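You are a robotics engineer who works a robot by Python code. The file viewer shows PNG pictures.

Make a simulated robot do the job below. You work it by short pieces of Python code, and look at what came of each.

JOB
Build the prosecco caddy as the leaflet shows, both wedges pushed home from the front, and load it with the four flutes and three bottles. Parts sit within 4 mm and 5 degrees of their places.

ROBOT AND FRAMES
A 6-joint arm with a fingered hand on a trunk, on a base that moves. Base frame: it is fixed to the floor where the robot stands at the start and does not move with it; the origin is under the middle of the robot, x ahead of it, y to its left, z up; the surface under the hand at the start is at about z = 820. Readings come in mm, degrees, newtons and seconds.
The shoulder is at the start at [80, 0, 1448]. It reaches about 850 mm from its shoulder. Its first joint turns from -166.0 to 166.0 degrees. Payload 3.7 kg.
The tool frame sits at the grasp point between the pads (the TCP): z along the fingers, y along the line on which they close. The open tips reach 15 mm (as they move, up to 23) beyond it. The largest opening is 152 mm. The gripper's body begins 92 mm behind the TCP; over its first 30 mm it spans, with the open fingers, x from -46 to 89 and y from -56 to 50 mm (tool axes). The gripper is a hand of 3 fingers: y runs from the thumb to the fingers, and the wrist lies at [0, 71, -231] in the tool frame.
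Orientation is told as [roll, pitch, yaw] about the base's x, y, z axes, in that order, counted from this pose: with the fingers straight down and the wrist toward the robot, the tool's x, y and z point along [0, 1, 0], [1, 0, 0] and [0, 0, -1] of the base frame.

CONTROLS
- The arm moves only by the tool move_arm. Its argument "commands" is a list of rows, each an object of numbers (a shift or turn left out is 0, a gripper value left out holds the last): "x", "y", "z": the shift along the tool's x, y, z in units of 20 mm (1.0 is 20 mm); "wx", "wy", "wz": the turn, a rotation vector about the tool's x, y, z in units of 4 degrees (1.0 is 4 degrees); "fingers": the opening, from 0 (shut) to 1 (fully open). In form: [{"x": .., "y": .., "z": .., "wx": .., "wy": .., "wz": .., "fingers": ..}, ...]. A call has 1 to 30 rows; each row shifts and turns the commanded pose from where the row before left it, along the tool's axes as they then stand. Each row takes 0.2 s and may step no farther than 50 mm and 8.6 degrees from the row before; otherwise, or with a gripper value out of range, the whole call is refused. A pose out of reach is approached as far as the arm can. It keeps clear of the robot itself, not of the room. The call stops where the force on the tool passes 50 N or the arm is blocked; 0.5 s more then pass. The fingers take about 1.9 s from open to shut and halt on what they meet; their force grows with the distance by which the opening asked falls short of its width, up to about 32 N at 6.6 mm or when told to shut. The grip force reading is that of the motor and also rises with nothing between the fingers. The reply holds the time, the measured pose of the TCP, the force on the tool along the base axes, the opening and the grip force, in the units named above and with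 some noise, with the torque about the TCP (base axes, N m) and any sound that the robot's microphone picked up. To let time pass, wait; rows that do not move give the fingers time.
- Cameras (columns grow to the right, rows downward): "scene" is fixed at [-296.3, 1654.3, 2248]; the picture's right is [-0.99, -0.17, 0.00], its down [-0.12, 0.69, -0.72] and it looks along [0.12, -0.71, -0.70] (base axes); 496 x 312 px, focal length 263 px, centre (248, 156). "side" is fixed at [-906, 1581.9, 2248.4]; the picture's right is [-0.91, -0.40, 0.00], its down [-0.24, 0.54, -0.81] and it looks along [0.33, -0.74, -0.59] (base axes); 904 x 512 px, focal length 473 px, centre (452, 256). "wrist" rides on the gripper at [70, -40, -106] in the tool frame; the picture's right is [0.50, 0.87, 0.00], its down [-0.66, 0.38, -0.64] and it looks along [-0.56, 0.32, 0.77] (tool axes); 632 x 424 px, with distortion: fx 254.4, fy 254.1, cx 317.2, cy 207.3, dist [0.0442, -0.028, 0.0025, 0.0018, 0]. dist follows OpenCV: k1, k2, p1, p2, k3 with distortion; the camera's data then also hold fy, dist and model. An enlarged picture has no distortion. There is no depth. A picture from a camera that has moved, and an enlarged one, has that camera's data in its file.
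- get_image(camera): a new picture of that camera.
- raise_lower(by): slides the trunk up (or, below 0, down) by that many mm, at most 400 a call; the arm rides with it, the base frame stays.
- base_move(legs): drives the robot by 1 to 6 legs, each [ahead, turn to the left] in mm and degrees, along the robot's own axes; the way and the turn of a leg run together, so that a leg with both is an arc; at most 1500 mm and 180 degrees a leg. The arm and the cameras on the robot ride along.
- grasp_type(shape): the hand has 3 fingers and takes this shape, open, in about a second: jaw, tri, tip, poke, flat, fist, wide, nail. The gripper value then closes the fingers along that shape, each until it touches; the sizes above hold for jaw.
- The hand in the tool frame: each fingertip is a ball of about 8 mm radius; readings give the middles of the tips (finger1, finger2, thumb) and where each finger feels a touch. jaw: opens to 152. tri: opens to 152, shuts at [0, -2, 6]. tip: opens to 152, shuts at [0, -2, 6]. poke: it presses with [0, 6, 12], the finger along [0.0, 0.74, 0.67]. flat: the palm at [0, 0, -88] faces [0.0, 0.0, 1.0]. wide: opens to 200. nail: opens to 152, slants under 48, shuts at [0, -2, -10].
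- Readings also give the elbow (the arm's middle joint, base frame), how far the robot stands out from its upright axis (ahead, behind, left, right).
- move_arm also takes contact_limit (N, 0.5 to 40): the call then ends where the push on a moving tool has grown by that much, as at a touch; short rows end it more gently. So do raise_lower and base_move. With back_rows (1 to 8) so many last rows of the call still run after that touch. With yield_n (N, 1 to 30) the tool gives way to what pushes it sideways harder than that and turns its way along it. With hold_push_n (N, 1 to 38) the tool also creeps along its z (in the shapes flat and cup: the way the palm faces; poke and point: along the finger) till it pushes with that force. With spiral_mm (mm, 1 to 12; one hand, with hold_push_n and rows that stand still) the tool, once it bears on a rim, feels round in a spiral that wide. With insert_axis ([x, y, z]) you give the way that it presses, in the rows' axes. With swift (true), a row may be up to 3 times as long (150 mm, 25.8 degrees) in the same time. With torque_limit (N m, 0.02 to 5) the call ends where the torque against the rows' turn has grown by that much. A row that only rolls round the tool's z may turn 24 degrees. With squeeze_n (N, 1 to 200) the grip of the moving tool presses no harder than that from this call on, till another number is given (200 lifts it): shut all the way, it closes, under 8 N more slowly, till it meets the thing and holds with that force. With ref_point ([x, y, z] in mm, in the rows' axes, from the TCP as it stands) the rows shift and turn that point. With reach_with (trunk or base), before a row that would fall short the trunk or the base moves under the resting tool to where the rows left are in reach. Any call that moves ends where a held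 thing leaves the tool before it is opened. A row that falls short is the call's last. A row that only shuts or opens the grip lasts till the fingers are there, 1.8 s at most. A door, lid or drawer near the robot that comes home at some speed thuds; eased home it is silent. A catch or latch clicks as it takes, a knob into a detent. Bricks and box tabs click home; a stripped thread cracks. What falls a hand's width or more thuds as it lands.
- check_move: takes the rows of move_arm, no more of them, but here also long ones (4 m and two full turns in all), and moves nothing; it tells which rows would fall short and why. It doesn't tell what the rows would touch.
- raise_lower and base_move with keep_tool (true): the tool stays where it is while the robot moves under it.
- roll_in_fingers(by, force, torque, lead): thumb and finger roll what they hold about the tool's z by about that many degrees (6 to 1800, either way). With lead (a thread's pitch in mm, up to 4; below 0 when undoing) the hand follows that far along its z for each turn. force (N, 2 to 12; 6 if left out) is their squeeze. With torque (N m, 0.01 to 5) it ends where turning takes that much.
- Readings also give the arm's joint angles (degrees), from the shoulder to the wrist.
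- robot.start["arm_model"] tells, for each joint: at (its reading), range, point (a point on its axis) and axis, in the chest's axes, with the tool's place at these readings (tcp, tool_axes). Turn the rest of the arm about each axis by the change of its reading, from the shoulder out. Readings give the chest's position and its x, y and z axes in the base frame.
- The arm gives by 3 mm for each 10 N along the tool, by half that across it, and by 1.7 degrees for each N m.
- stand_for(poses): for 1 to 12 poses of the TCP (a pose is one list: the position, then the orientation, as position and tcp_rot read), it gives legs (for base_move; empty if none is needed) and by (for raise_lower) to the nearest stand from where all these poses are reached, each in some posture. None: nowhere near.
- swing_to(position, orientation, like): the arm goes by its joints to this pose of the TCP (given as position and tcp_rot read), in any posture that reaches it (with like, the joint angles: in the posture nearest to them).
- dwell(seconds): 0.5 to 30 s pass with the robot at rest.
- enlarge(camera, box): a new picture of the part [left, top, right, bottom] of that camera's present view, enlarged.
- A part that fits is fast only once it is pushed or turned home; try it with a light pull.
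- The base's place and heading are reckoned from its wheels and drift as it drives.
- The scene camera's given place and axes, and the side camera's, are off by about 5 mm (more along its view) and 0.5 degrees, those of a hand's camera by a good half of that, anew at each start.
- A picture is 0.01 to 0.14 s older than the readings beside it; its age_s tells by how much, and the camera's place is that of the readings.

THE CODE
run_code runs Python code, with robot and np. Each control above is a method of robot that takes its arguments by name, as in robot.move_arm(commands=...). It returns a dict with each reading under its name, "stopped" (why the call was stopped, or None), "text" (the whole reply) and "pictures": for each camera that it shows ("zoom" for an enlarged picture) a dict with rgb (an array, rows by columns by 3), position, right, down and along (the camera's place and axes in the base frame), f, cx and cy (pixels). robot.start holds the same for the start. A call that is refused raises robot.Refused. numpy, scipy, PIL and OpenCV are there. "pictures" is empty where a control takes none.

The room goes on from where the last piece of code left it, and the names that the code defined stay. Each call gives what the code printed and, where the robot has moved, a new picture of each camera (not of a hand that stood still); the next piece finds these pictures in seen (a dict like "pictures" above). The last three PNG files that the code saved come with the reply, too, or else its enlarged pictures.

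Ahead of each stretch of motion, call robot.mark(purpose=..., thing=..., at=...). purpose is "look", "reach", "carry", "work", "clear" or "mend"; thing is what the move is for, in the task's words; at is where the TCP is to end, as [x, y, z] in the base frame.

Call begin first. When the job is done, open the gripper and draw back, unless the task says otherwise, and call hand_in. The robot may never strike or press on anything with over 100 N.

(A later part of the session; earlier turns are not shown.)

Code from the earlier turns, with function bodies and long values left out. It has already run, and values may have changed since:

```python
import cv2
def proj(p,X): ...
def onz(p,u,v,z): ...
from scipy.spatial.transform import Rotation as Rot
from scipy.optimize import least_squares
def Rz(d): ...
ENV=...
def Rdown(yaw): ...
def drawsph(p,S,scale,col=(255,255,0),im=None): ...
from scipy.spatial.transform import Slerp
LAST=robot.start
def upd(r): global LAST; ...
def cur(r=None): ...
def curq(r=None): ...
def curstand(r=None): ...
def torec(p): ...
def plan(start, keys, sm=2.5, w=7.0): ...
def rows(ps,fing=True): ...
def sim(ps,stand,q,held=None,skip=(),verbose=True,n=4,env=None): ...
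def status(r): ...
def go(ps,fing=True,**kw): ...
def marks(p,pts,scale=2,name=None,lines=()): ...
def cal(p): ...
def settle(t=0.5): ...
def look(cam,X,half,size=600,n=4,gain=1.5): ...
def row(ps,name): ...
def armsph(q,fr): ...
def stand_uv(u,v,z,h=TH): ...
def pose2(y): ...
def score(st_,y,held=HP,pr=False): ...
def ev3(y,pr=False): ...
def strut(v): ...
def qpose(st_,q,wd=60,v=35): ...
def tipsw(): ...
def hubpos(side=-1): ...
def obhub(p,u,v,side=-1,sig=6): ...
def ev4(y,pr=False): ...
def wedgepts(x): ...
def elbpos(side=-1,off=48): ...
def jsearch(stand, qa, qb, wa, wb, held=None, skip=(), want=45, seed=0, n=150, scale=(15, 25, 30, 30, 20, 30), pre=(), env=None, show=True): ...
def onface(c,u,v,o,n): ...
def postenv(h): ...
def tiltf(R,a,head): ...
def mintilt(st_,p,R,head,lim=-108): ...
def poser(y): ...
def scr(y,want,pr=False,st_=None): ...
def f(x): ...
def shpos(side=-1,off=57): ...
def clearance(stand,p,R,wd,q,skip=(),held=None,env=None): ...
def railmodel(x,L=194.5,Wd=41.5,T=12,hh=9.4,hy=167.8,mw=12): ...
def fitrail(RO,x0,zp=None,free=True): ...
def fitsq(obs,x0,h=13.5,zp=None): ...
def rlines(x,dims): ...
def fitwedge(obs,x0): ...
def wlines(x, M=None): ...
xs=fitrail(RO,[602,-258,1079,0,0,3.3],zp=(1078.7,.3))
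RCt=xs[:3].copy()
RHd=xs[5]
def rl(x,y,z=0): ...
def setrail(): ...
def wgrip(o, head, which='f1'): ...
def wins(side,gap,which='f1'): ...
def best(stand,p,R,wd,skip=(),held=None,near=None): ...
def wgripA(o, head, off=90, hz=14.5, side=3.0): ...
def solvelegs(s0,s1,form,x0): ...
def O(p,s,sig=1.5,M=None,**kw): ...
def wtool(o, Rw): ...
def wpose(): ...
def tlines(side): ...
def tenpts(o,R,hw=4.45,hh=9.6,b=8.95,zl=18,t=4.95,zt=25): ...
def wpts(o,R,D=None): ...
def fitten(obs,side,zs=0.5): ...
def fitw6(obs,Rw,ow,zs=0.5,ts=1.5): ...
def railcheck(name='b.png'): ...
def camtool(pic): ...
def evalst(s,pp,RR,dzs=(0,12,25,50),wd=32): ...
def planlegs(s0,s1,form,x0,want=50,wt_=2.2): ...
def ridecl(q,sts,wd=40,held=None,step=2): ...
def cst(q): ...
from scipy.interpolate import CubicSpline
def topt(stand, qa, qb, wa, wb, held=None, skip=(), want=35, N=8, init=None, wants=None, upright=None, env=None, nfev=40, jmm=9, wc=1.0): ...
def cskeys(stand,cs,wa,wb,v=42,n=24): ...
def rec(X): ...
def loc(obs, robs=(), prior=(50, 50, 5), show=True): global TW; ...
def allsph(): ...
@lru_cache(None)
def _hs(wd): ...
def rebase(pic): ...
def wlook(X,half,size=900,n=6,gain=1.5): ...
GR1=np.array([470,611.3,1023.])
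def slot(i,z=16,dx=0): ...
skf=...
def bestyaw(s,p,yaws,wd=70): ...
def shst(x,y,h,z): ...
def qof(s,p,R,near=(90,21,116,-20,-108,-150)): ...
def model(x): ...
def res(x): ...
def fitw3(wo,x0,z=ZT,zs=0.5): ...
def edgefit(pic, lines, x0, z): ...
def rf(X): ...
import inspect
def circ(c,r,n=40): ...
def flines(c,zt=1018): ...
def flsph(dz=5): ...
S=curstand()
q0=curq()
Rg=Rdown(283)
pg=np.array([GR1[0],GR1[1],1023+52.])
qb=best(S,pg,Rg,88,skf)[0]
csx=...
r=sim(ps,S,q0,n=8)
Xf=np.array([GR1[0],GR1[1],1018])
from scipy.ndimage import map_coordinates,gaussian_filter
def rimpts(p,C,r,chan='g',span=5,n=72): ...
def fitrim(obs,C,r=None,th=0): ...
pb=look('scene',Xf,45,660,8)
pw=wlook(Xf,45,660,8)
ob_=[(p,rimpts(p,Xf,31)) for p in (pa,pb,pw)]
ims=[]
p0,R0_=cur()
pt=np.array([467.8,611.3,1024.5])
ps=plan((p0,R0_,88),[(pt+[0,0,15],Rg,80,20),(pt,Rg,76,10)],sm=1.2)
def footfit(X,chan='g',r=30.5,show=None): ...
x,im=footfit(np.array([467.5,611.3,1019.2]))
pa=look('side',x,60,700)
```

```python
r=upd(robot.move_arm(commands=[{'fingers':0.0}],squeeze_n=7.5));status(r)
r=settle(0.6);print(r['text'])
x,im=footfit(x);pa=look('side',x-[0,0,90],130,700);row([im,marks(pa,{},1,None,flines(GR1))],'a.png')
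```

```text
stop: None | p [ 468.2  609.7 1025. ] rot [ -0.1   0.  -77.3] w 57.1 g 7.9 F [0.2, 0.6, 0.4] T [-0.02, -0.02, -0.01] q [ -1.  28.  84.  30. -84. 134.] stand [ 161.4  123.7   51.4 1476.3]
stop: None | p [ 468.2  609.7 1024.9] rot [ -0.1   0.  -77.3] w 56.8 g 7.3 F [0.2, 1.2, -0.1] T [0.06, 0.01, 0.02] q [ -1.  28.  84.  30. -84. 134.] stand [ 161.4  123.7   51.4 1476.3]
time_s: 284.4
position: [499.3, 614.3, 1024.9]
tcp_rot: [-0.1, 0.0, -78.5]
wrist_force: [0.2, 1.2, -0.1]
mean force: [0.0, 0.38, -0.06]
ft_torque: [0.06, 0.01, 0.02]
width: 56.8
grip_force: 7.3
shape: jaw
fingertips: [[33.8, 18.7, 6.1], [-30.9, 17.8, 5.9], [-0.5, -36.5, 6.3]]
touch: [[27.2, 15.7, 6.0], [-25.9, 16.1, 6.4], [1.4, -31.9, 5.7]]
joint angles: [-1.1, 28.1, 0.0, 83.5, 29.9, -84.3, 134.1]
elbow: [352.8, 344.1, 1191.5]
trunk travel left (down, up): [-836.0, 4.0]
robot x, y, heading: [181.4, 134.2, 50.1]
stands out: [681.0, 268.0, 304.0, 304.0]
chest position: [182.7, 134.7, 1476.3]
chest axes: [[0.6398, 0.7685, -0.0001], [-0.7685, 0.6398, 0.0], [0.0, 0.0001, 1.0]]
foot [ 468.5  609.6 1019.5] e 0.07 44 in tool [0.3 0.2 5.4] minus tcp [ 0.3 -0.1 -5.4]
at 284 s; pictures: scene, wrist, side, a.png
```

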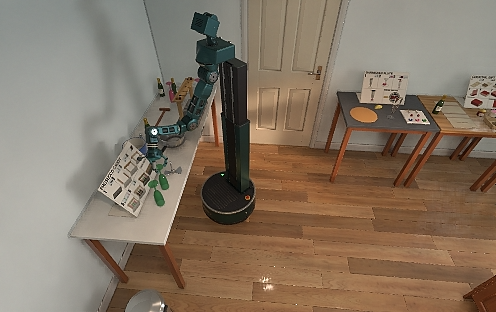

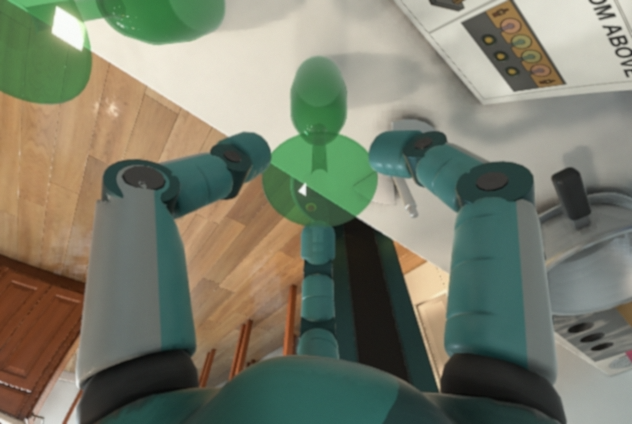

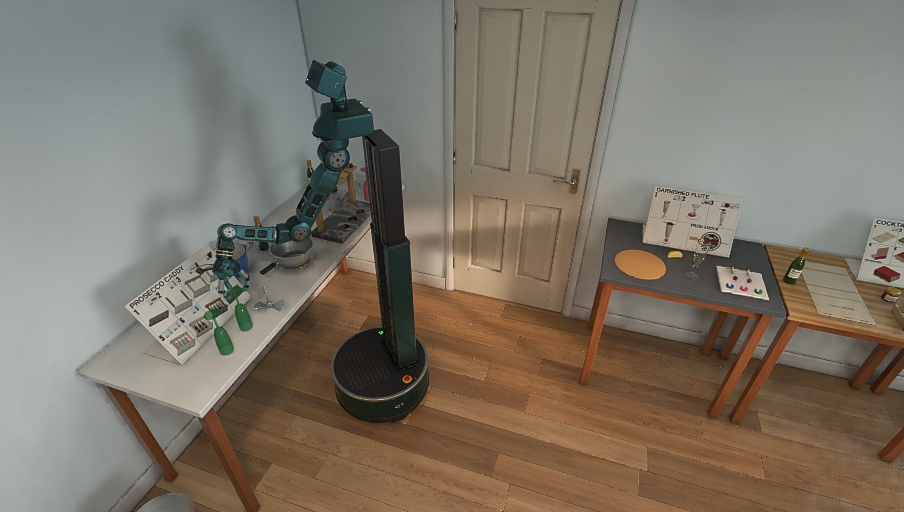

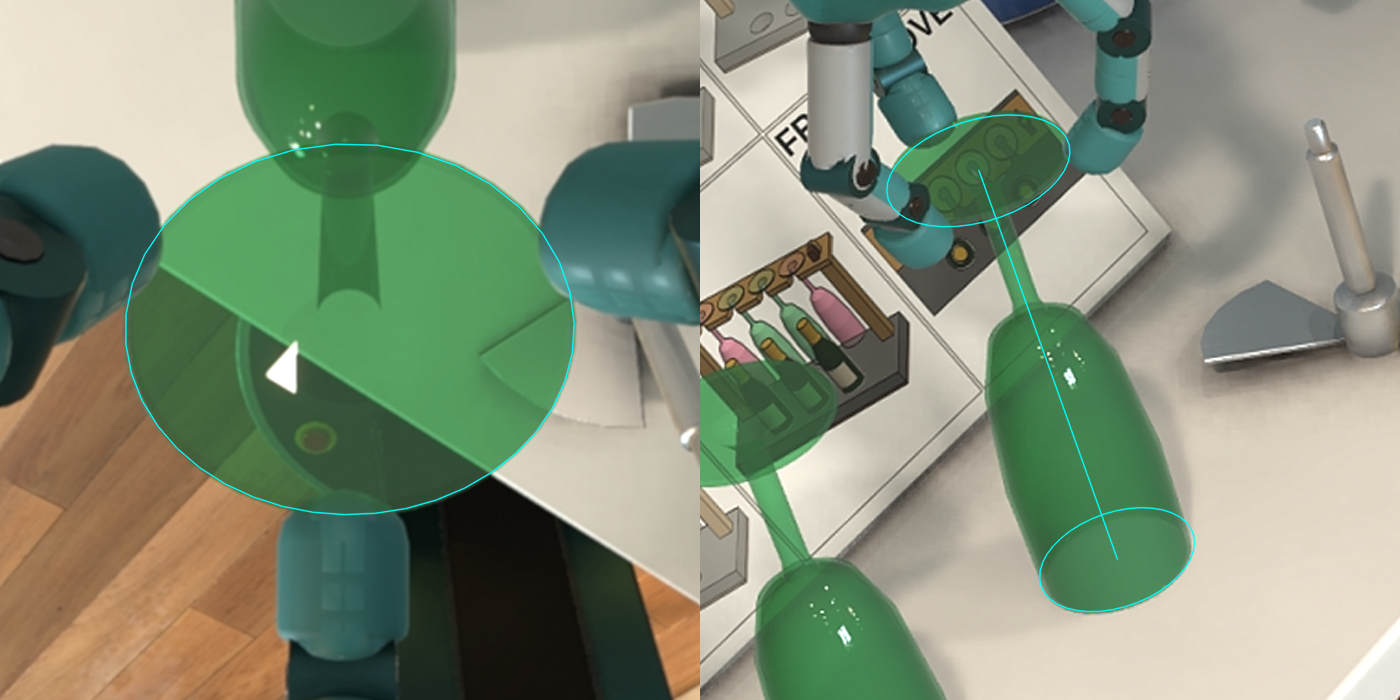

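```python
ENV.pop('green1',None)
S=curstand();p0,R0_=cur();q0=curq();HF=flsph(5.5)
print(ENV['mill'],ENV['blade'])
Rs=Rdown(RHd+180)
def qat(p,yaw,near=None,S_=None): 
    b=best(S_ or S,np.array(p,float),Rdown(yaw),57,(),HF,near);return None if b is None else b[0]
way=[([470,606,1085],283),([560,480,1132],270),([625,300,1138],250),([625,130,1138],230),([560,-5,1135],210),([505,-85,1122],198),([505,-190,1110],190),(slot(3,23,-82),183.3)]
Qs=[]
for p,y in way:
    b=best(S,np.array(p,float),Rdown(y),57,(),HF,Qs[-1] if Qs else q0);print(np.round(p),y,None if b is None else (np.round(b[0]),round(b[1]),round(b[2]),b[3]))
    if b: Qs.append(b[0])
csx=topt(S,Qs[0],Qs[-1],57,57,held=HF,want=35,N=8,init=Qs,wants={('column','arm'):25,('mill','held'):28,('rail','fing'):25,('rail','held'):25},upright=(np.array([0,0,1.]),1.5),nfev=25,jmm=5)
keys=[(p0+[0,0,12],R0_,57,8),(np.array(way[0][0],float),Rg,57,22)]+cskeys(S,csx,57,57,[28,36,36,36,32,28,18])
ps=plan((p0,R0_,57),keys,sm=2.5,w=6)
r=sim(ps,S,q0,held=HF,n=10,skip=(('table','held'),))
for i in range(0,len(ps),2): print(i,np.round(ps[i][0]),np.round(np.degrees(ps[i][1][:2,2]),1),np.round(r['qs'][i]))
```

```text
[('cyl', array([586, 147]), 110, 822, 908), ('box', array([592., 305., 885.]), array([[ 1.  ,  0.03,  0.  ],
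       [-0.03,  1.  ,  0.  ],
       [ 0.  ,  0.  ,  1.  ]]), array([13., 55., 12.]))] [('cyl', array([466, 469]), 60, 822, 850), ('cyl', array([466, 469]), 8, 822, 933)]
[ 470  606 1085] 283 (array([ -1.,  31.,  92.,  30., -94., 139.]), 21, 61, ('table', 'held'))
[ 560  480 1132] 270 (array([  19.,   31.,  104.,   35., -108.,  142.]), 8, 49, ('leaflet', 'held'))
[ 625  300 1138] 250 (array([  44.,   29.,  110.,   38., -113.,  141.]), 3, 37, ('mill', 'held'))
[ 625  130 1138] 230 (array([  68.,   28.,  112.,   41., -115.,  139.]), 1, 28, ('mill', 'held'))
[ 560   -5 1135] 210 None
[ 505  -85 1122] 198 (array([ 104.,   24.,  115.,   42., -116.,  136.]), 0, 23, ('wedgeL', 'fing'))
[ 505 -190 1110] 190 (array([ 111.,   34.,   93.,   39., -107.,  128.]), 9, 20, ('rail', 'fing'))
[ 521. -299. 1102.] 183.3 (array([115.,  50.,  58.,  36., -90., 119.]), 26, 9, ('rail', 'fing'))
  topt cost 653
  rows 39 max step 8 jm 4 min|q5| 84 q0 [ -1.  28.  84.  30. -84. 134.] q1 [115.  50.  58.  36. -90. 119.]
   [('rail/fing', 9, 39), ('rail/held', 23, 27), ('mill/held', 27, 17), ('wedgeL/fing', 32, 28), ('blade/held', 34, 9), ('column/arm', 35, 39), ('tenL/fing', 40, 28), ('postL/held', 41, 28), ('wedgeL/held', 45, 28), ('plate/held', 47, 39)]
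0 [ 468.  610. 1025.] [-0.1 -0. ] [ -1.  28.  84.  30. -84. 134.]
2 [ 468.  610. 1031.] [-0.1 -0. ] [ -1.  28.  85.  30. -85. 135.]
4 [ 469.  607. 1062.] [-0. -0.] [ -1.  30.  89.  30. -91. 137.]
6 [ 485.  583. 1090.] [0.1 0.1] [  2.  30.  96.  29. -96. 142.]
8 [ 514.  531. 1101.] [0.4 0.2] [  9.  26. 104.  27. -99. 147.]
10 [ 536.  474. 1111.] [0.3 0.2] [  16.   24.  112.   26. -102.  152.]
12 [ 551.  416. 1120.] [0.1 0. ] [  23.   21.  119.   24. -105.  157.]
14 [ 562.  358. 1128.] [-0.  0.] [  31.   20.  124.   22. -108.  161.]
16 [ 569.  301. 1134.] [0.1 0.1] [  39.   18.  129.   20. -110.  164.]
18 [ 571.  242. 1138.] [0.5 0.2] [  48.   17.  132.   18. -111.  166.]
20 [ 568.  178. 1138.] [0.9 0.3] [  58.   16.  134.   17. -111.  167.]
22 [ 558.  111. 1138.] [1.1 0.2] [  69.   16.  135.   17. -111.  167.]
24 [ 541.   45. 1138.] [1. 0.] [  80.   16.  134.   19. -111.  166.]
26 [ 521.  -16. 1138.] [ 0.6 -0.1] [  90.   18.  130.   21. -111.  163.]
28 [ 506.  -75. 1140.] [ 0.1 -0.1] [  99.   22.  124.   25. -111.  158.]
30 [ 502. -133. 1141.] [ 0.  -0.1] [ 106.   27.  114.   29. -108.  151.]
32 [ 505. -187. 1138.] [0. 0.] [ 110.   34.  101.   33. -105.  143.]
34 [ 512. -235. 1130.] [0.1 0.2] [ 113.   40.   86.   35. -101.  134.]
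36 [ 518. -272. 1116.] [0.1 0.2] [114.  45.  71.  36. -95. 126.]
38 [ 521. -296. 1103.] [0. 0.] [115.  50.  59.  36. -91. 120.]
at 284 s; pictures: none, as the robot has not moved
```

```python
robot.mark(purpose='carry',thing='green flute',at=torec(slot(3,16)))
ps=plan((p0,R0_,57),[(p0+[0,0,10],R0_,57,7),(p0+[0,-1,42],Rg,57,18)],sm=1.2)
rr=go(ps,fing=False);r=settle()
print(r['touch'],r['mean force'])
pc,Rc=cur();x,im=footfit(pc+Rc@[0,0,5.5]);pa=look('side',x-[0,0,90],130,700);row([im,marks(pa,{},1,None,flines(x+[2,1,0],x[2]-0.5))],'a.png')
```

```text
stop: None | p [ 468.9  609.5 1066.4] rot [ -0.1   0.1 -76.8] w 57.2 g 7.4 F [-0.1, 1.0, -1.7] T [0.0, 0.0, 0.02] q [ -1.  30.  89.  30. -91. 137.] stand [ 161.6  123.9   51.4 1476.3]
  err [ 0.7  0.8 -0.5] [0.1 0.1 0.2]
stop: None | p [ 468.8  609.4 1066. ] rot [ -0.1   0.  -76.8] w 57.2 g 7.4 F [0.5, 0.4, -1.5] T [0.01, 0.0, 0.01] q [ -1.  30.  89.  30. -91. 137.] stand [ 161.5  123.8   51.4 1476.3]
[[27.7, 16.7, 6.0], [-25.5, 15.6, 6.1], [0.9, -31.7, 6.4]] [0.13, 0.52, -1.69]
foot [ 469.3  609.3 1060.6] e 0.13 46 in tool [0.5 0.2 5.4] minus tcp [ 0.5 -0.1 -5.4]
at 286 s; pictures: scene, wrist, side, a.png
```

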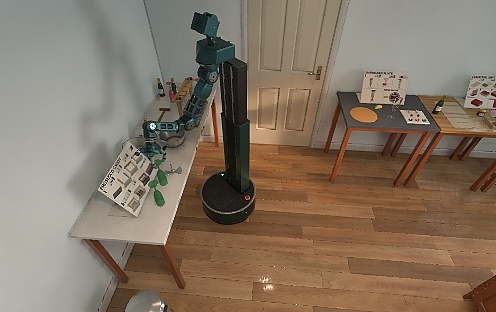

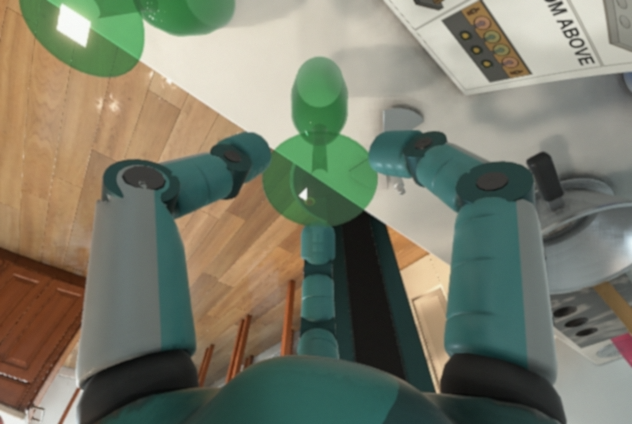

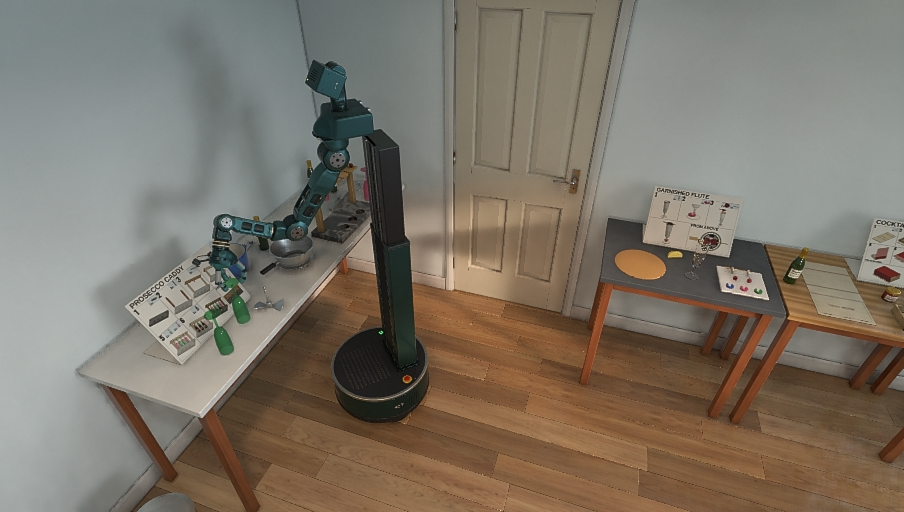

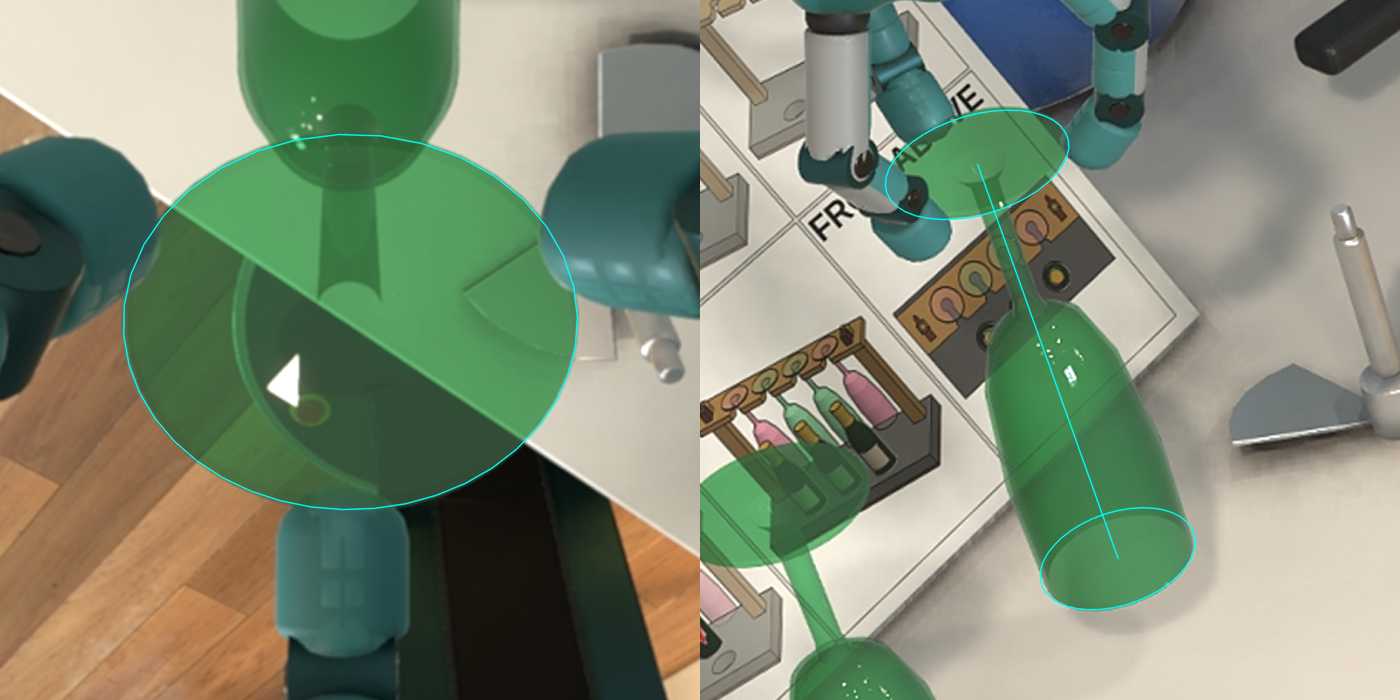

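```python
def carryplan(qs_init,pend,Rend,held,wd,wants,v,first=(),sm=2.5,jmm=6,up=1.5,N=8,skip=(),want=35,w=6):
    S=curstand();p0,R0_=cur();q0=curq()
    qb=best(S,pend,Rend,wd,(),held,np.array(qs_init[-1]))[0]
    qa=best(S,first[-1][0],first[-1][1],wd,(),held,q0)[0] if first else q0
    csx=topt(S,qa,qb,wd,wd,held=held,want=want,N=N,init=[qa]+list(qs_init)+[qb],wants=wants,upright=(np.array([0,0,1.]),up),nfev=25,jmm=jmm,skip=skip)
    ps=plan((p0,R0_,wd),list(first)+cskeys(S,csx,wd,wd,v),sm=sm,w=w)
    return ps,sim(ps,S,q0,held=held,n=10,skip=skip)
QW=[csx(t) for t in np.linspace(0,1,10)[1:-1]]
ps,r=carryplan(QW,slot(3,25,-72),Rs,HF,57,{('column','arm'):25,('mill','held'):30,('rail','fing'):20,('rail','held'):25,('blade','held'):45},[30,42,44,44,42,38,22],sm=2.5,jmm=7)
for i in range(0,len(ps),2): print(i,np.round(ps[i][0]),np.round(np.degrees(ps[i][1][:2,2]),1),np.round(r['qs'][i]))
rw=rows(ps,False);print(len(rw));print(robot.check_move(commands=rw[:30])['text'])
```

```text
topt cost 740
  rows 31 max step 10 jm 6 min|q5| 89 q0 [ -1.  30.  89.  30. -91. 137.] q1 [114.  51.  56.  36. -89. 119.]
   [('rail/fing', 11, 31), ('rail/held', 19, 22), ('mill/held', 29, 13), ('wedgeL/fing', 33, 23), ('postL/held', 35, 22), ('column/arm', 38, 29), ('tenL/fing', 40, 22), ('table/held', 42, 0), ('blade/held', 43, 5), ('wedgeL/held', 45, 22)]
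0 [ 469.  609. 1066.] [-0.1 -0. ] [ -1.  30.  89.  30. -91. 137.]
2 [ 484.  591. 1077.] [0.1 0.2] [  2.  29.  93.  29. -93. 140.]
4 [ 517.  539. 1101.] [0.6 0.7] [  9.  27. 103.  28. -98. 146.]
6 [ 543.  478. 1118.] [0.7 0.5] [  16.   25.  111.   26. -102.  152.]
8 [ 560.  419. 1127.] [0.3 0.1] [  23.   23.  118.   24. -105.  157.]
10 [ 572.  362. 1133.] [0.2 0.1] [  31.   21.  123.   21. -108.  161.]
12 [ 580.  306. 1137.] [0.6 0.3] [  39.   20.  127.   19. -109.  164.]
14 [ 585.  244. 1140.] [1.4 0.1] [  47.   18.  130.   17. -109.  166.]
16 [ 581.  173. 1140.] [ 1.8 -0.7] [  58.   17.  132.   16. -110.  166.]
18 [ 568.   99. 1140.] [ 1.8 -1.1] [  69.   17.  133.   16. -110.  166.]
20 [ 543.   22. 1139.] [ 1.7 -0.8] [  83.   17.  132.   18. -109.  165.]
22 [ 512.  -55. 1139.] [ 1.2 -0.5] [  96.   20.  127.   22. -109.  161.]
24 [ 500. -133. 1137.] [ 0.2 -0.1] [ 106.   27.  114.   29. -108.  152.]
26 [ 509. -204. 1128.] [-0.1  0.2] [ 111.   35.   95.   33. -103.  139.]
28 [ 522. -261. 1115.] [0.  0.2] [113.  44.  74.  35. -96. 128.]
30 [ 531. -295. 1105.] [0. 0.] [114.  50.  58.  36. -90. 120.]
31
every row is in reach
fingertips at the last pose, as now bent (base frame): [[526.0, -324.0, 1099.0], [525.0, -260.0, 1100.0], [580.0, -290.0, 1100.0]]
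at 286 s; pictures: scene, wrist, side
```

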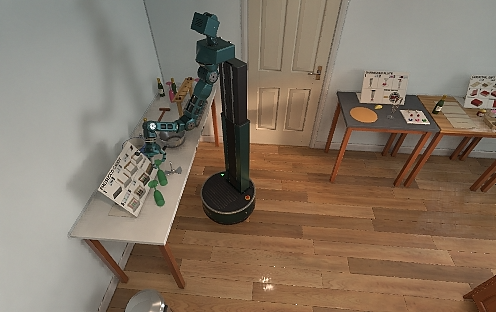

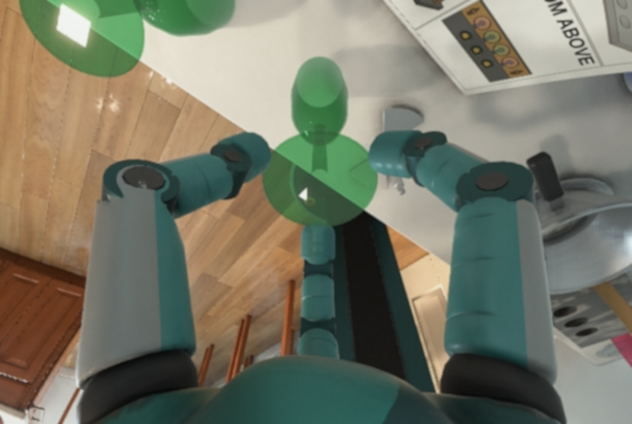

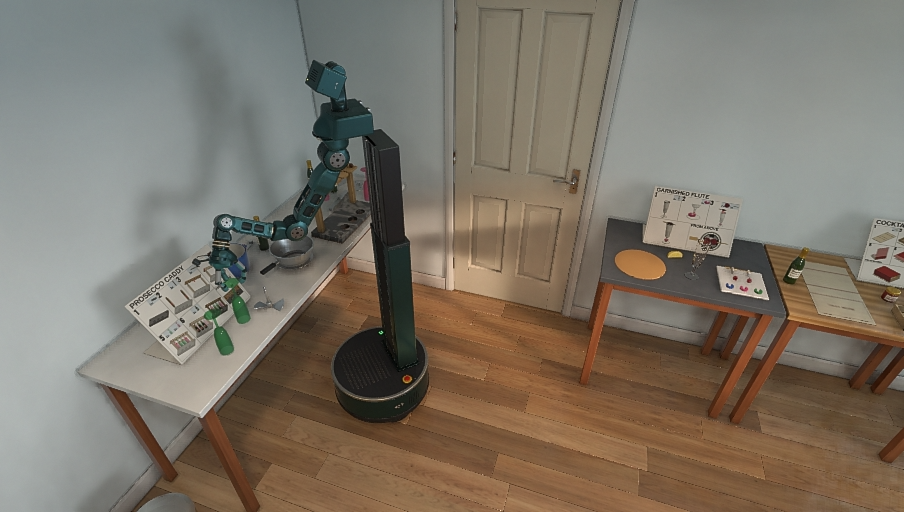

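```python
def resamp(ps,n=30):
    if len(ps)-1<=n: return ps
    t=np.arange(len(ps));u=np.linspace(0,len(ps)-1,n+1)
    P=CubicSpline(t,np.array([a[0] for a in ps]))(u);Rr=Slerp(t,Rot.from_matrix(np.array([a[1] for a in ps])))(u).as_matrix();W=np.interp(u,t,[a[2] for a in ps])
    return list(zip(P,Rr,W))
def stepmax(ps): return max(np.linalg.norm(a[0]-b[0]) for a,b in zip(ps,ps[1:])),max(np.degrees(Rot.from_matrix(a[1].T@b[1]).magnitude()) for a,b in zip(ps,ps[1:]))
ps,r=carryplan(QW,slot(3,25,-72),Rs,HF,57,{('column','arm'):25,('mill','held'):30,('rail','fing'):20,('rail','held'):38,('postL','held'):50,('blade','held'):45},[30,42,44,44,42,38,22],sm=2.5,jmm=7,N=10)
ps=resamp(ps);print(stepmax(ps));r=sim(ps,curstand(),curq(),held=HF,n=6)
d=dict(r['cls']);assert r['jm']>4 and d[('rail','held')][0]>22 and d[('mill','held')][0]>24 and stepmax(ps)[0]<49
PSG=ps
rr=go(ps,fing=False);r=settle();print(r['touch'],r['mean force'])
pc,Rc=cur();x,im=footfit(pc+Rc@[0,0,5.5])
pw=wlook(slot(3,0,-35),75,1000)
RL=rlines(xs[:6],xs[6:]) if 'xs' in globals() else []
pa=look('side',slot(3,-60,-35),170,900)
row([marks(pw,{},1,None,RL),marks(pa,{},1,None,RL)],'a.png')
```

```text
topt cost 620
  rows 32 max step 10 jm 6 min|q5| 89 q0 [ -1.  30.  89.  30. -91. 137.] q1 [114.  51.  56.  36. -89. 119.]
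   [('rail/fing', 11, 32), ('rail/held', 25, 32), ('mill/held', 27, 20), ('wedgeL/fing', 34, 23), ('column/arm', 36, 29), ('blade/held', 41, 5), ('table/held', 42, 0), ('tenL/fing', 45, 23), ('postL/held', 49, 22), ('plate/held', 49, 32)]
(np.float64(43.43699946954396), np.float64(6.280140368101808))
  rows 30 max step 11 jm 6 min|q5| 89 q0 [ -1.  30.  89.  30. -91. 137.] q1 [114.  51.  56.  36. -89. 119.]
   [('rail/fing', 11, 30), ('rail/held', 25, 30), ('mill/held', 27, 19), ('column/arm', 36, 27), ('wedgeL/fing', 37, 22), ('blade/held', 40, 5)]
stop: None | p [ 530.1 -296.2 1105.4] rot [   0.2    0.1 -176.4] w 58.2 g 7.2 F [1.5, -0.5, -1.0] T [0.01, 0.0, 0.0] q [114.  51.  58.  36. -90. 119.] stand [ 161.6  123.2   51.4 1476.3]
  err [-1.3  2.3  1.6] [-0.2 -0.1  0.3]
stop: None | p [ 530.1 -296.2 1105.3] rot [   0.2    0.1 -176.4] w 58.2 g 7.2 F [0.4, -0.5, -0.9] T [0.0, 0.0, 0.03] q [114.  51.  58.  36. -90. 119.] stand [ 161.7  123.2   51.4 1476.3]
[[26.7, 16.1, 6.5], [-26.3, 16.0, 5.9], [-0.7, -31.4, 6.2]] [-0.38, -0.53, -1.31]
foot [ 530.1 -296.6 1099.6] e 0.14 37 in tool [0.4 0.  5.7] minus tcp [-0.  -0.4 -5.7]
Traceback (most recent call last):
  File "code199", line 16, in <module>
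    row([marks(pw,{},1,None,RL),marks(pa,{},1,None,RL)],'a.png')
    ~~~^^^^^^^^^^^^^^^^^^^^^^^^^^^^^^^^^^^^^^^^^^^^^^^^^^^^^^^^^
  File "code43", line 25, in row
    def row(ps,name): Image.fromarray(np.hstack([p if isinstance(p,np.ndarray) else p['rgb'] for p in ps])).save(name)
                                      ~~~~~~~~~^^^^^^^^^^^^^^^^^^^^^^^^^^^^^^^^^^^^^^^^^^^^^^^^^^^^^^^^^^^
ValueError: all the input array dimensions except for the concatenation axis must match exactly, but along dimension 0, the array at index 0 has size 1000 and the array at index 1 has size 900
at 294 s; pictures: scene, wrist, side, 1662_zoom.png, 1663_zoom.png, 1664_zoom.png
```

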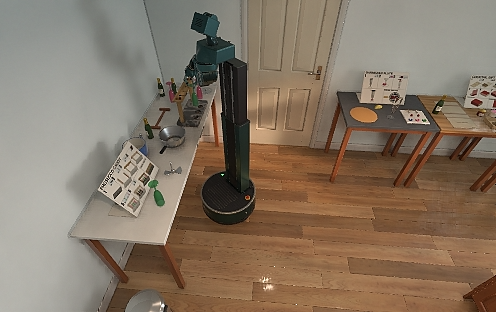

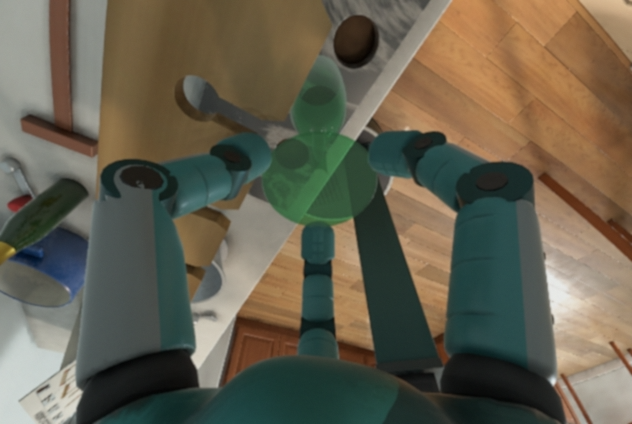

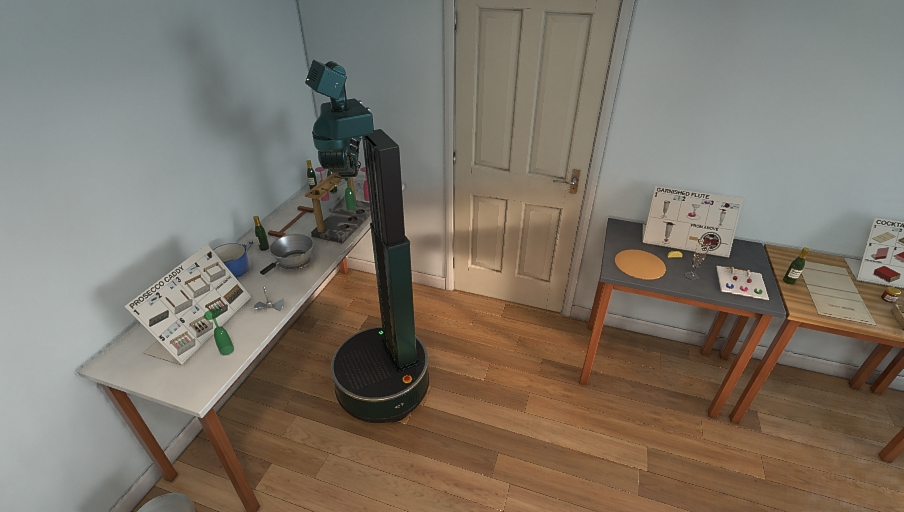

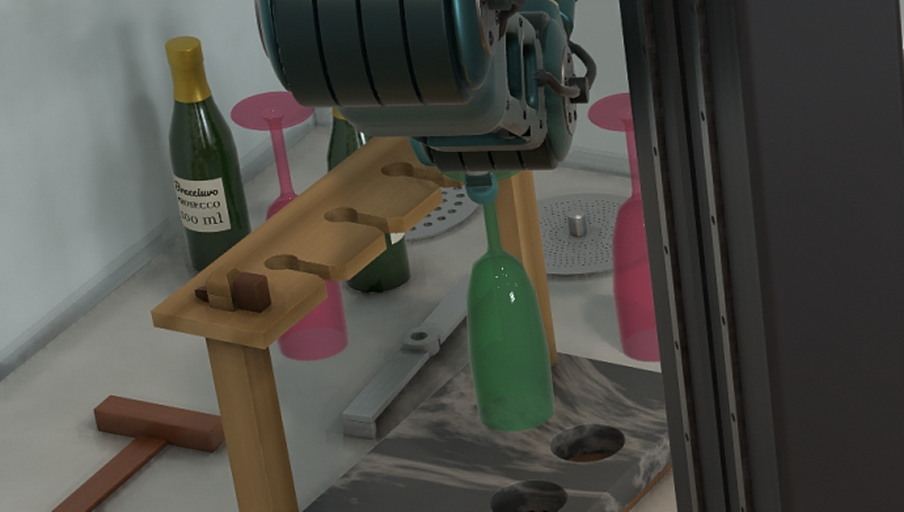

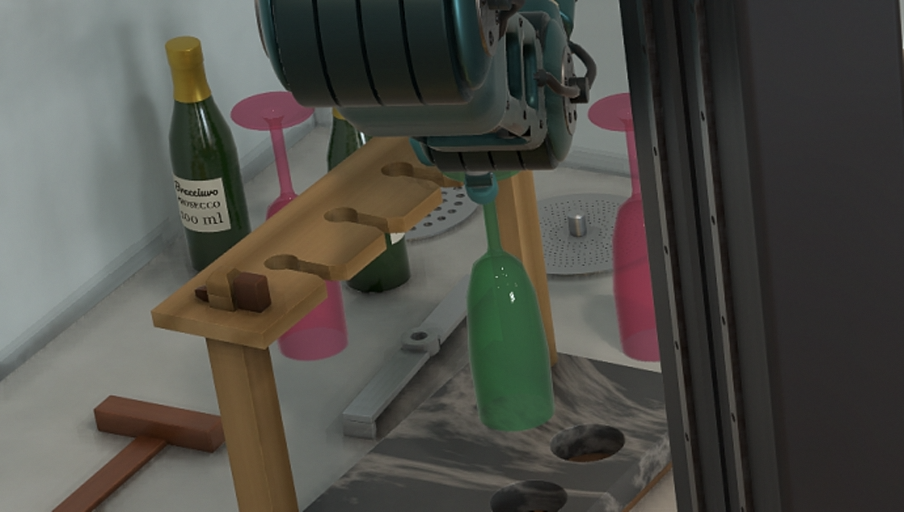

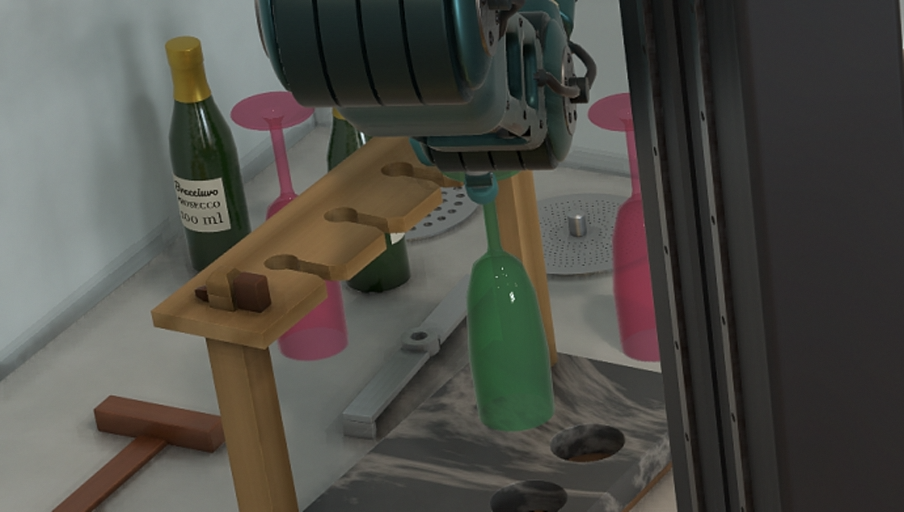

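```python
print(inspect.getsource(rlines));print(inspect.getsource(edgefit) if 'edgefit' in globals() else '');print(np.round(xs,2))
pw=wlook(slot(3,0,-30),70,1000)
pw2=wlook(slot(3,0,0),28,1000)
row([marks(pw,{},1,None,RL),marks(pw2,{},1,None,RL)],'a.png')
```

```text
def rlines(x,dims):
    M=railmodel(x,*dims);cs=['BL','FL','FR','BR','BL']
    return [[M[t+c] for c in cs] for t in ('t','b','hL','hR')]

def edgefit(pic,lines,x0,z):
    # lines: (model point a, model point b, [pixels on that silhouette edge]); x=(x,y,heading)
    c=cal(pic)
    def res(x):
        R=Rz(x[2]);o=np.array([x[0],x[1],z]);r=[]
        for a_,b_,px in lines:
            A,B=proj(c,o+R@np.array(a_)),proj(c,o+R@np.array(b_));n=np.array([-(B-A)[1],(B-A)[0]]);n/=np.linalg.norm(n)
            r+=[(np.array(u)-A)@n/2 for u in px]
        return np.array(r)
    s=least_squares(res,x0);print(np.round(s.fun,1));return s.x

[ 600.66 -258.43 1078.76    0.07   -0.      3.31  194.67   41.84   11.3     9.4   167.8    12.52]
at 294 s; pictures: a.png
```

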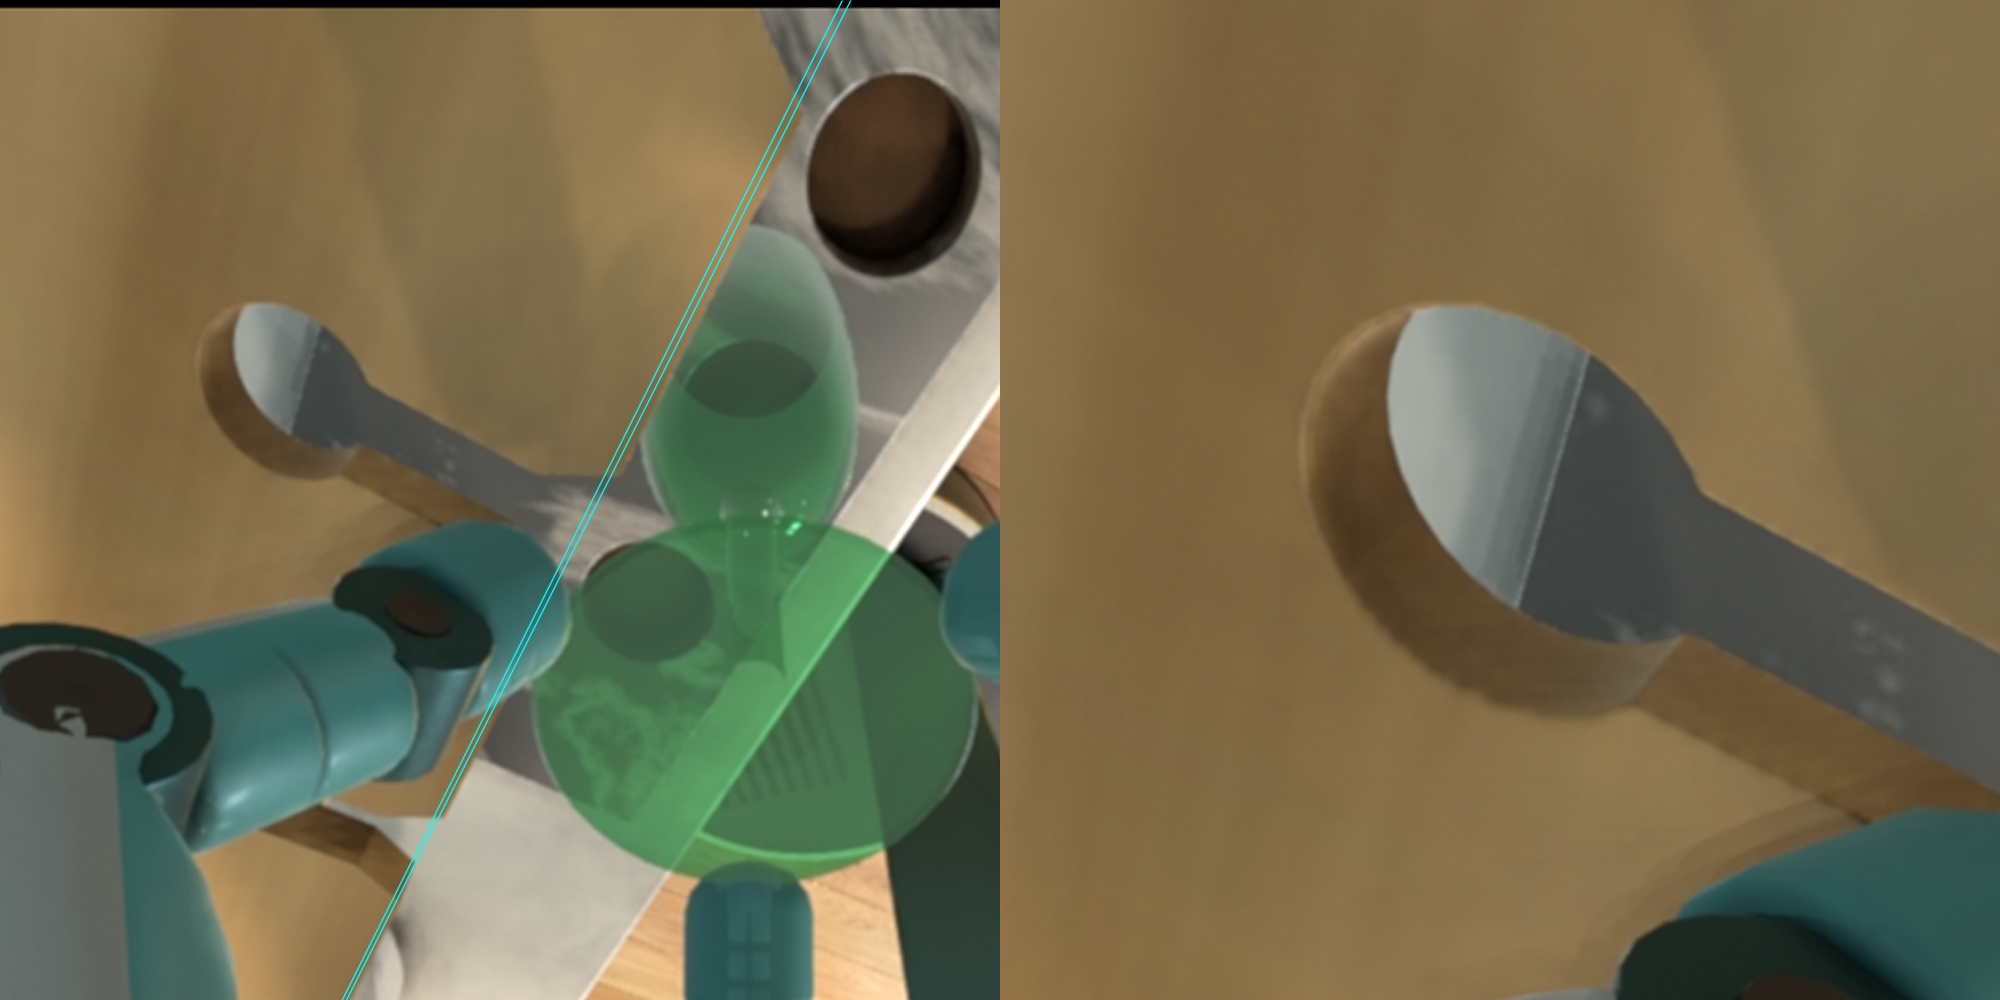

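```python
def slotline(i,z=0,d=(0,0,0),rk=10.85,hw=6.9):
    y=(108,36,-36,-108)[i-1];a0=np.arcsin(hw/rk);t=np.linspace(-np.pi+a0,np.pi-a0,30)
    P=[(-41.84,y-24),(-41.84,y-12.5),(-31.7,y-hw)]+[(0.5+rk*np.cos(a),y+rk*np.sin(a)) for a in t]+[(-31.7,y+hw),(-41.84,y+12.5),(-41.84,y+48)]
    return np.array([rl(a+d[0],b+d[1],z+d[2]) for a,b in P])
def segd(P,L):
    A,B=L[:-1],L[1:];D=B-A;t=np.clip(((P[:,None]-A)*D).sum(2)/(D*D).sum(1),0,1);E=P[:,None]-(A+t[...,None]*D);d=np.linalg.norm(E,axis=2);j=d.argmin(1);k=np.arange(len(P))
    return d[k,j]*np.sign(D[j,0]*E[k,j,1]-D[j,1]*E[k,j,0])
def fitslot(i,obs,zs=1.5):
    # obs: (pic, pixels, z of that outline)
    def res(d): return np.concatenate([segd(np.array(px,float),proj(cal(p),slotline(i,z,d)))*np.linalg.norm(slot(i,0)-cal(p)['position'])/p['f']/0.25 for p,px,z in obs]+[[d[2]/zs]])
    s=least_squares(res,[0,0,0.],loss='soft_l1');print('slot offset',np.round(s.x,2),'res mm',np.round(s.fun[:-1]*0.25,1));return s.x
d3=fitslot(3,[(pw2,[(300,440),(330,350),(400,310),(470,305),(560,335),(640,405),(700,490),(635,700),(560,715),(450,680),(350,590),(310,510),(1000,652),(868,822)],0),
 (pw2,[(388,400),(420,510),(520,608),(620,642),(690,636),(995,782)],-12),
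 (pw,[(540,475),(620,470),(750,225),(700,320),(480,760)],0)])
pc,Rc=cur()
def flt(): 
    pc,Rc=cur();return [np.array([pc+Rc@[*FT[:2],z] for z in (5.5,75)]),circ(pc+Rc@FT,30.3),np.array([pc+Rc@[FT[0]+28*np.cos(a),FT[1]+28*np.sin(a),202.7] for a in np.linspace(0,2*np.pi,40)])]
FT=np.array([0.4,0,5.7])
L=[slotline(3,0,d3),slotline(3,-12,d3),slotline(2,0,d3)]
row([marks(pw,{},1,None,L+flt()),marks(pw2,{},1,None,L)],'a.png');print('tcp in rail',np.round(rf(pc)-d3,1))
```

```text
slot offset [-1.64 -0.76  2.29] res mm [-0.1  0.1 -0.1 -0.  -0.  -0.2 -0.1 -0.3  0.3  0.  -0.1 -0.1 -0.1 -0.  -0.   0.2  0.2  0.3  0.4 -0.2 -0.1  1.  30.1 13.5  0. ]
tcp in rail [-71.  -32.8  24.2]
at 294 s; pictures: a.png
```

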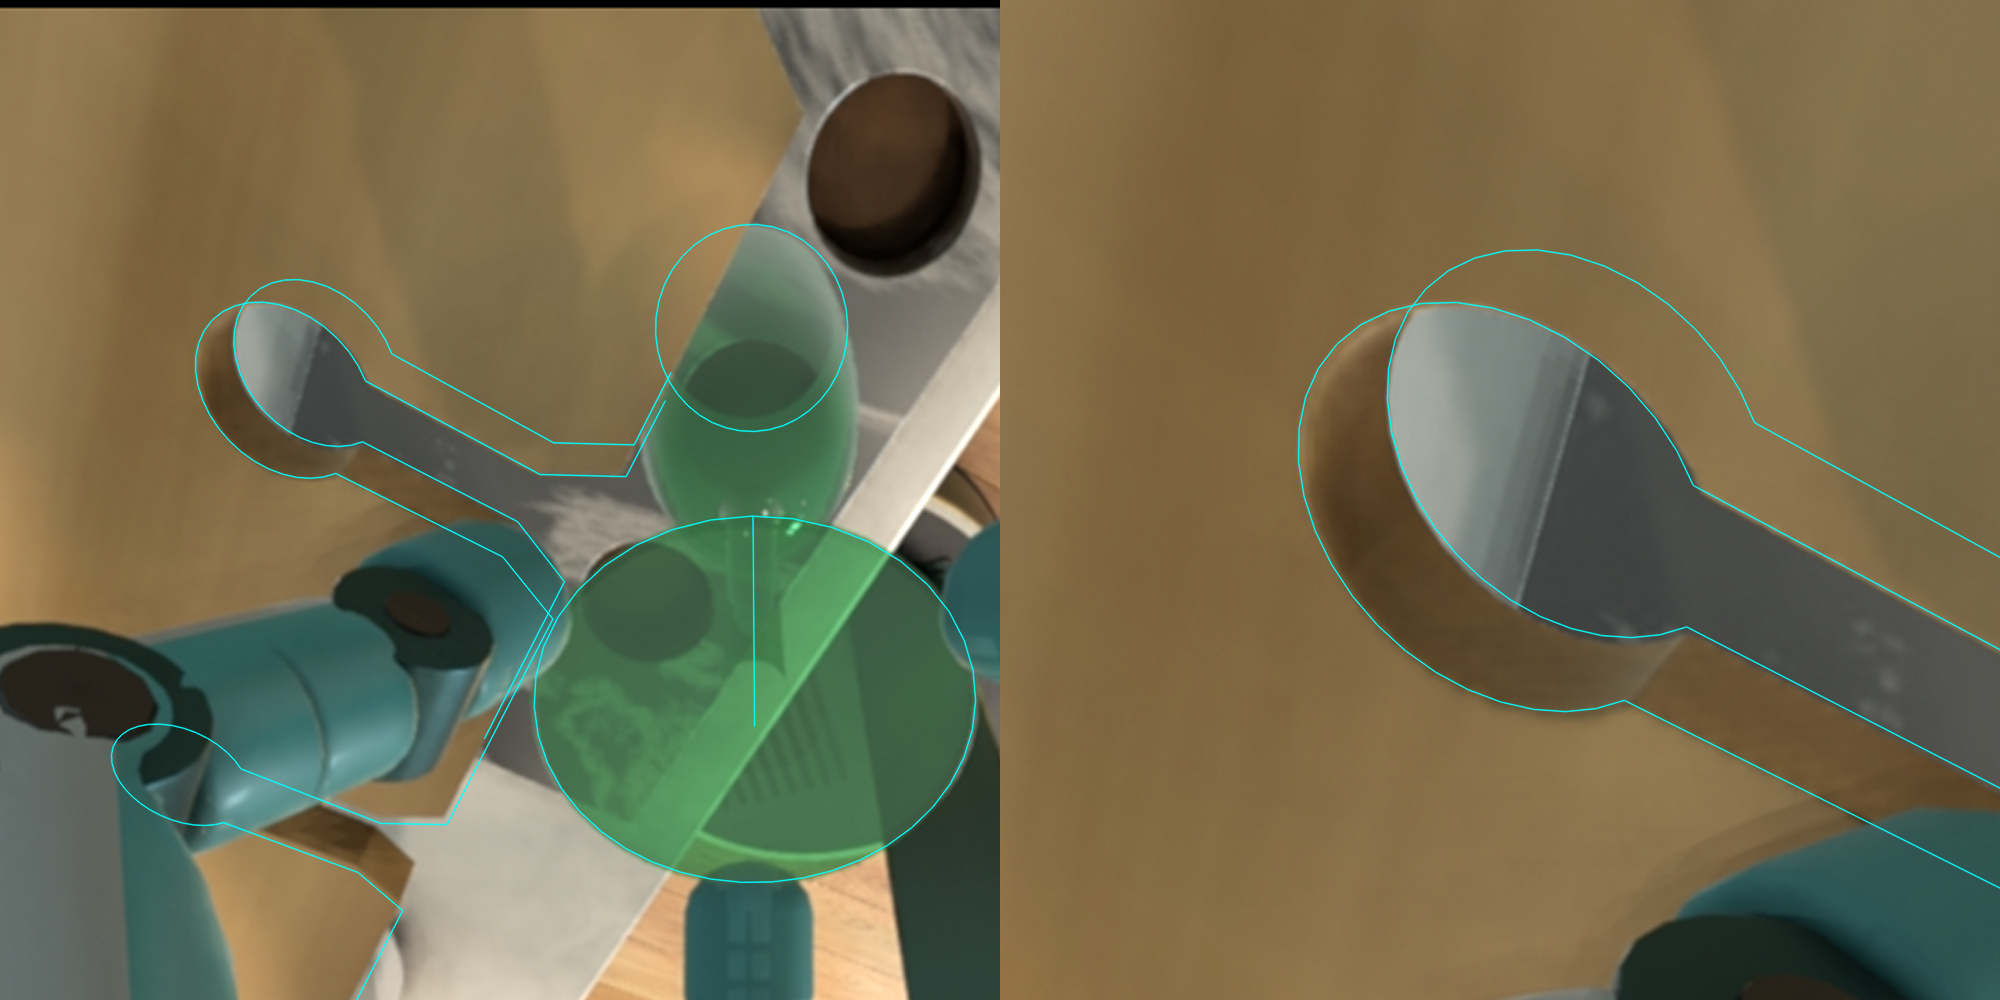

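```python
def outline(z=0,d=(0,0,0),rk=10.85,hw=6.9):
    a0=np.arcsin(hw/rk);t=np.linspace(-np.pi+a0,np.pi-a0,30);P=[(41.84,194.67),(41.84,-194.67),(-41.84,-194.67)]
    for y in (-108,-36,36,108): P+=[(-41.84,y-12.5),(-31.7,y-hw)]+[(0.5+rk*np.cos(a),y+rk*np.sin(a)) for a in t]+[(-31.7,y+hw),(-41.84,y+12.5)]
    P+=[(-41.84,194.67),(41.84,194.67)];P=np.array(P)
    return (np.c_[P,np.full(len(P),z)]+d)@Rz(RHd).T+RCt
def fitslot(obs,zs=1.5):
    def res(d):
        o=[]
        for p,px,z in obs:
            c=cal(p);P=np.array([onz(c,u,v,RCt[2]+z+d[2]) for u,v in px]);o.append(segd(P[:,:2],outline(z,d)[:,:2])/0.25)
        return np.concatenate(o+[[d[2]/zs]])
    s=least_squares(res,[0,0,0.],loss='soft_l1');print('rail offset',np.round(s.x,2),'res mm',np.round(s.fun[:-1]*0.25,1));return s.x
d3=fitslot([(pw2,[(300,440),(330,350),(400,310),(470,305),(560,335),(640,405),(700,490),(635,700),(560,715),(450,680),(350,590),(310,510),(1000,652),(868,822)],0),
 (pw2,[(388,400),(420,510),(520,608),(620,642),(690,636),(995,782)],-12),
 (pw,[(540,475),(580,474),(620,470),(750,225),(700,320),(800,120),(480,745),(440,816),(400,816),(375,815),(330,800),(396,895),(355,980),(360,865),(290,840)],0)])
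print('tcp in rail',np.round(rf(pc)-d3,1),'stem',np.round(rf(pc+Rc@[*FT[:2],25])-d3,1))
```

```text
rail offset [-0.82  0.74 -0.7 ] res mm [-0.1 -0.2 -0.1 -0.2 -0.3 -0.1 -0.1  0.2 -0.5 -0.2 -0.1 -0.1 -0.1 -0.1 -0.  -0.2 -0.2 -0.5 -0.5  0.2  0.3  0.  -0.1  0.5  0.3  0.1 -0.1 -0.3 -0.1  0.   0.6
  0.8 -1.1  0.6  0. ]
tcp in rail [-71.8 -34.3  27.2] stem [-71.7 -34.8   2.2]
at 294 s; pictures: none, as the robot has not moved
```

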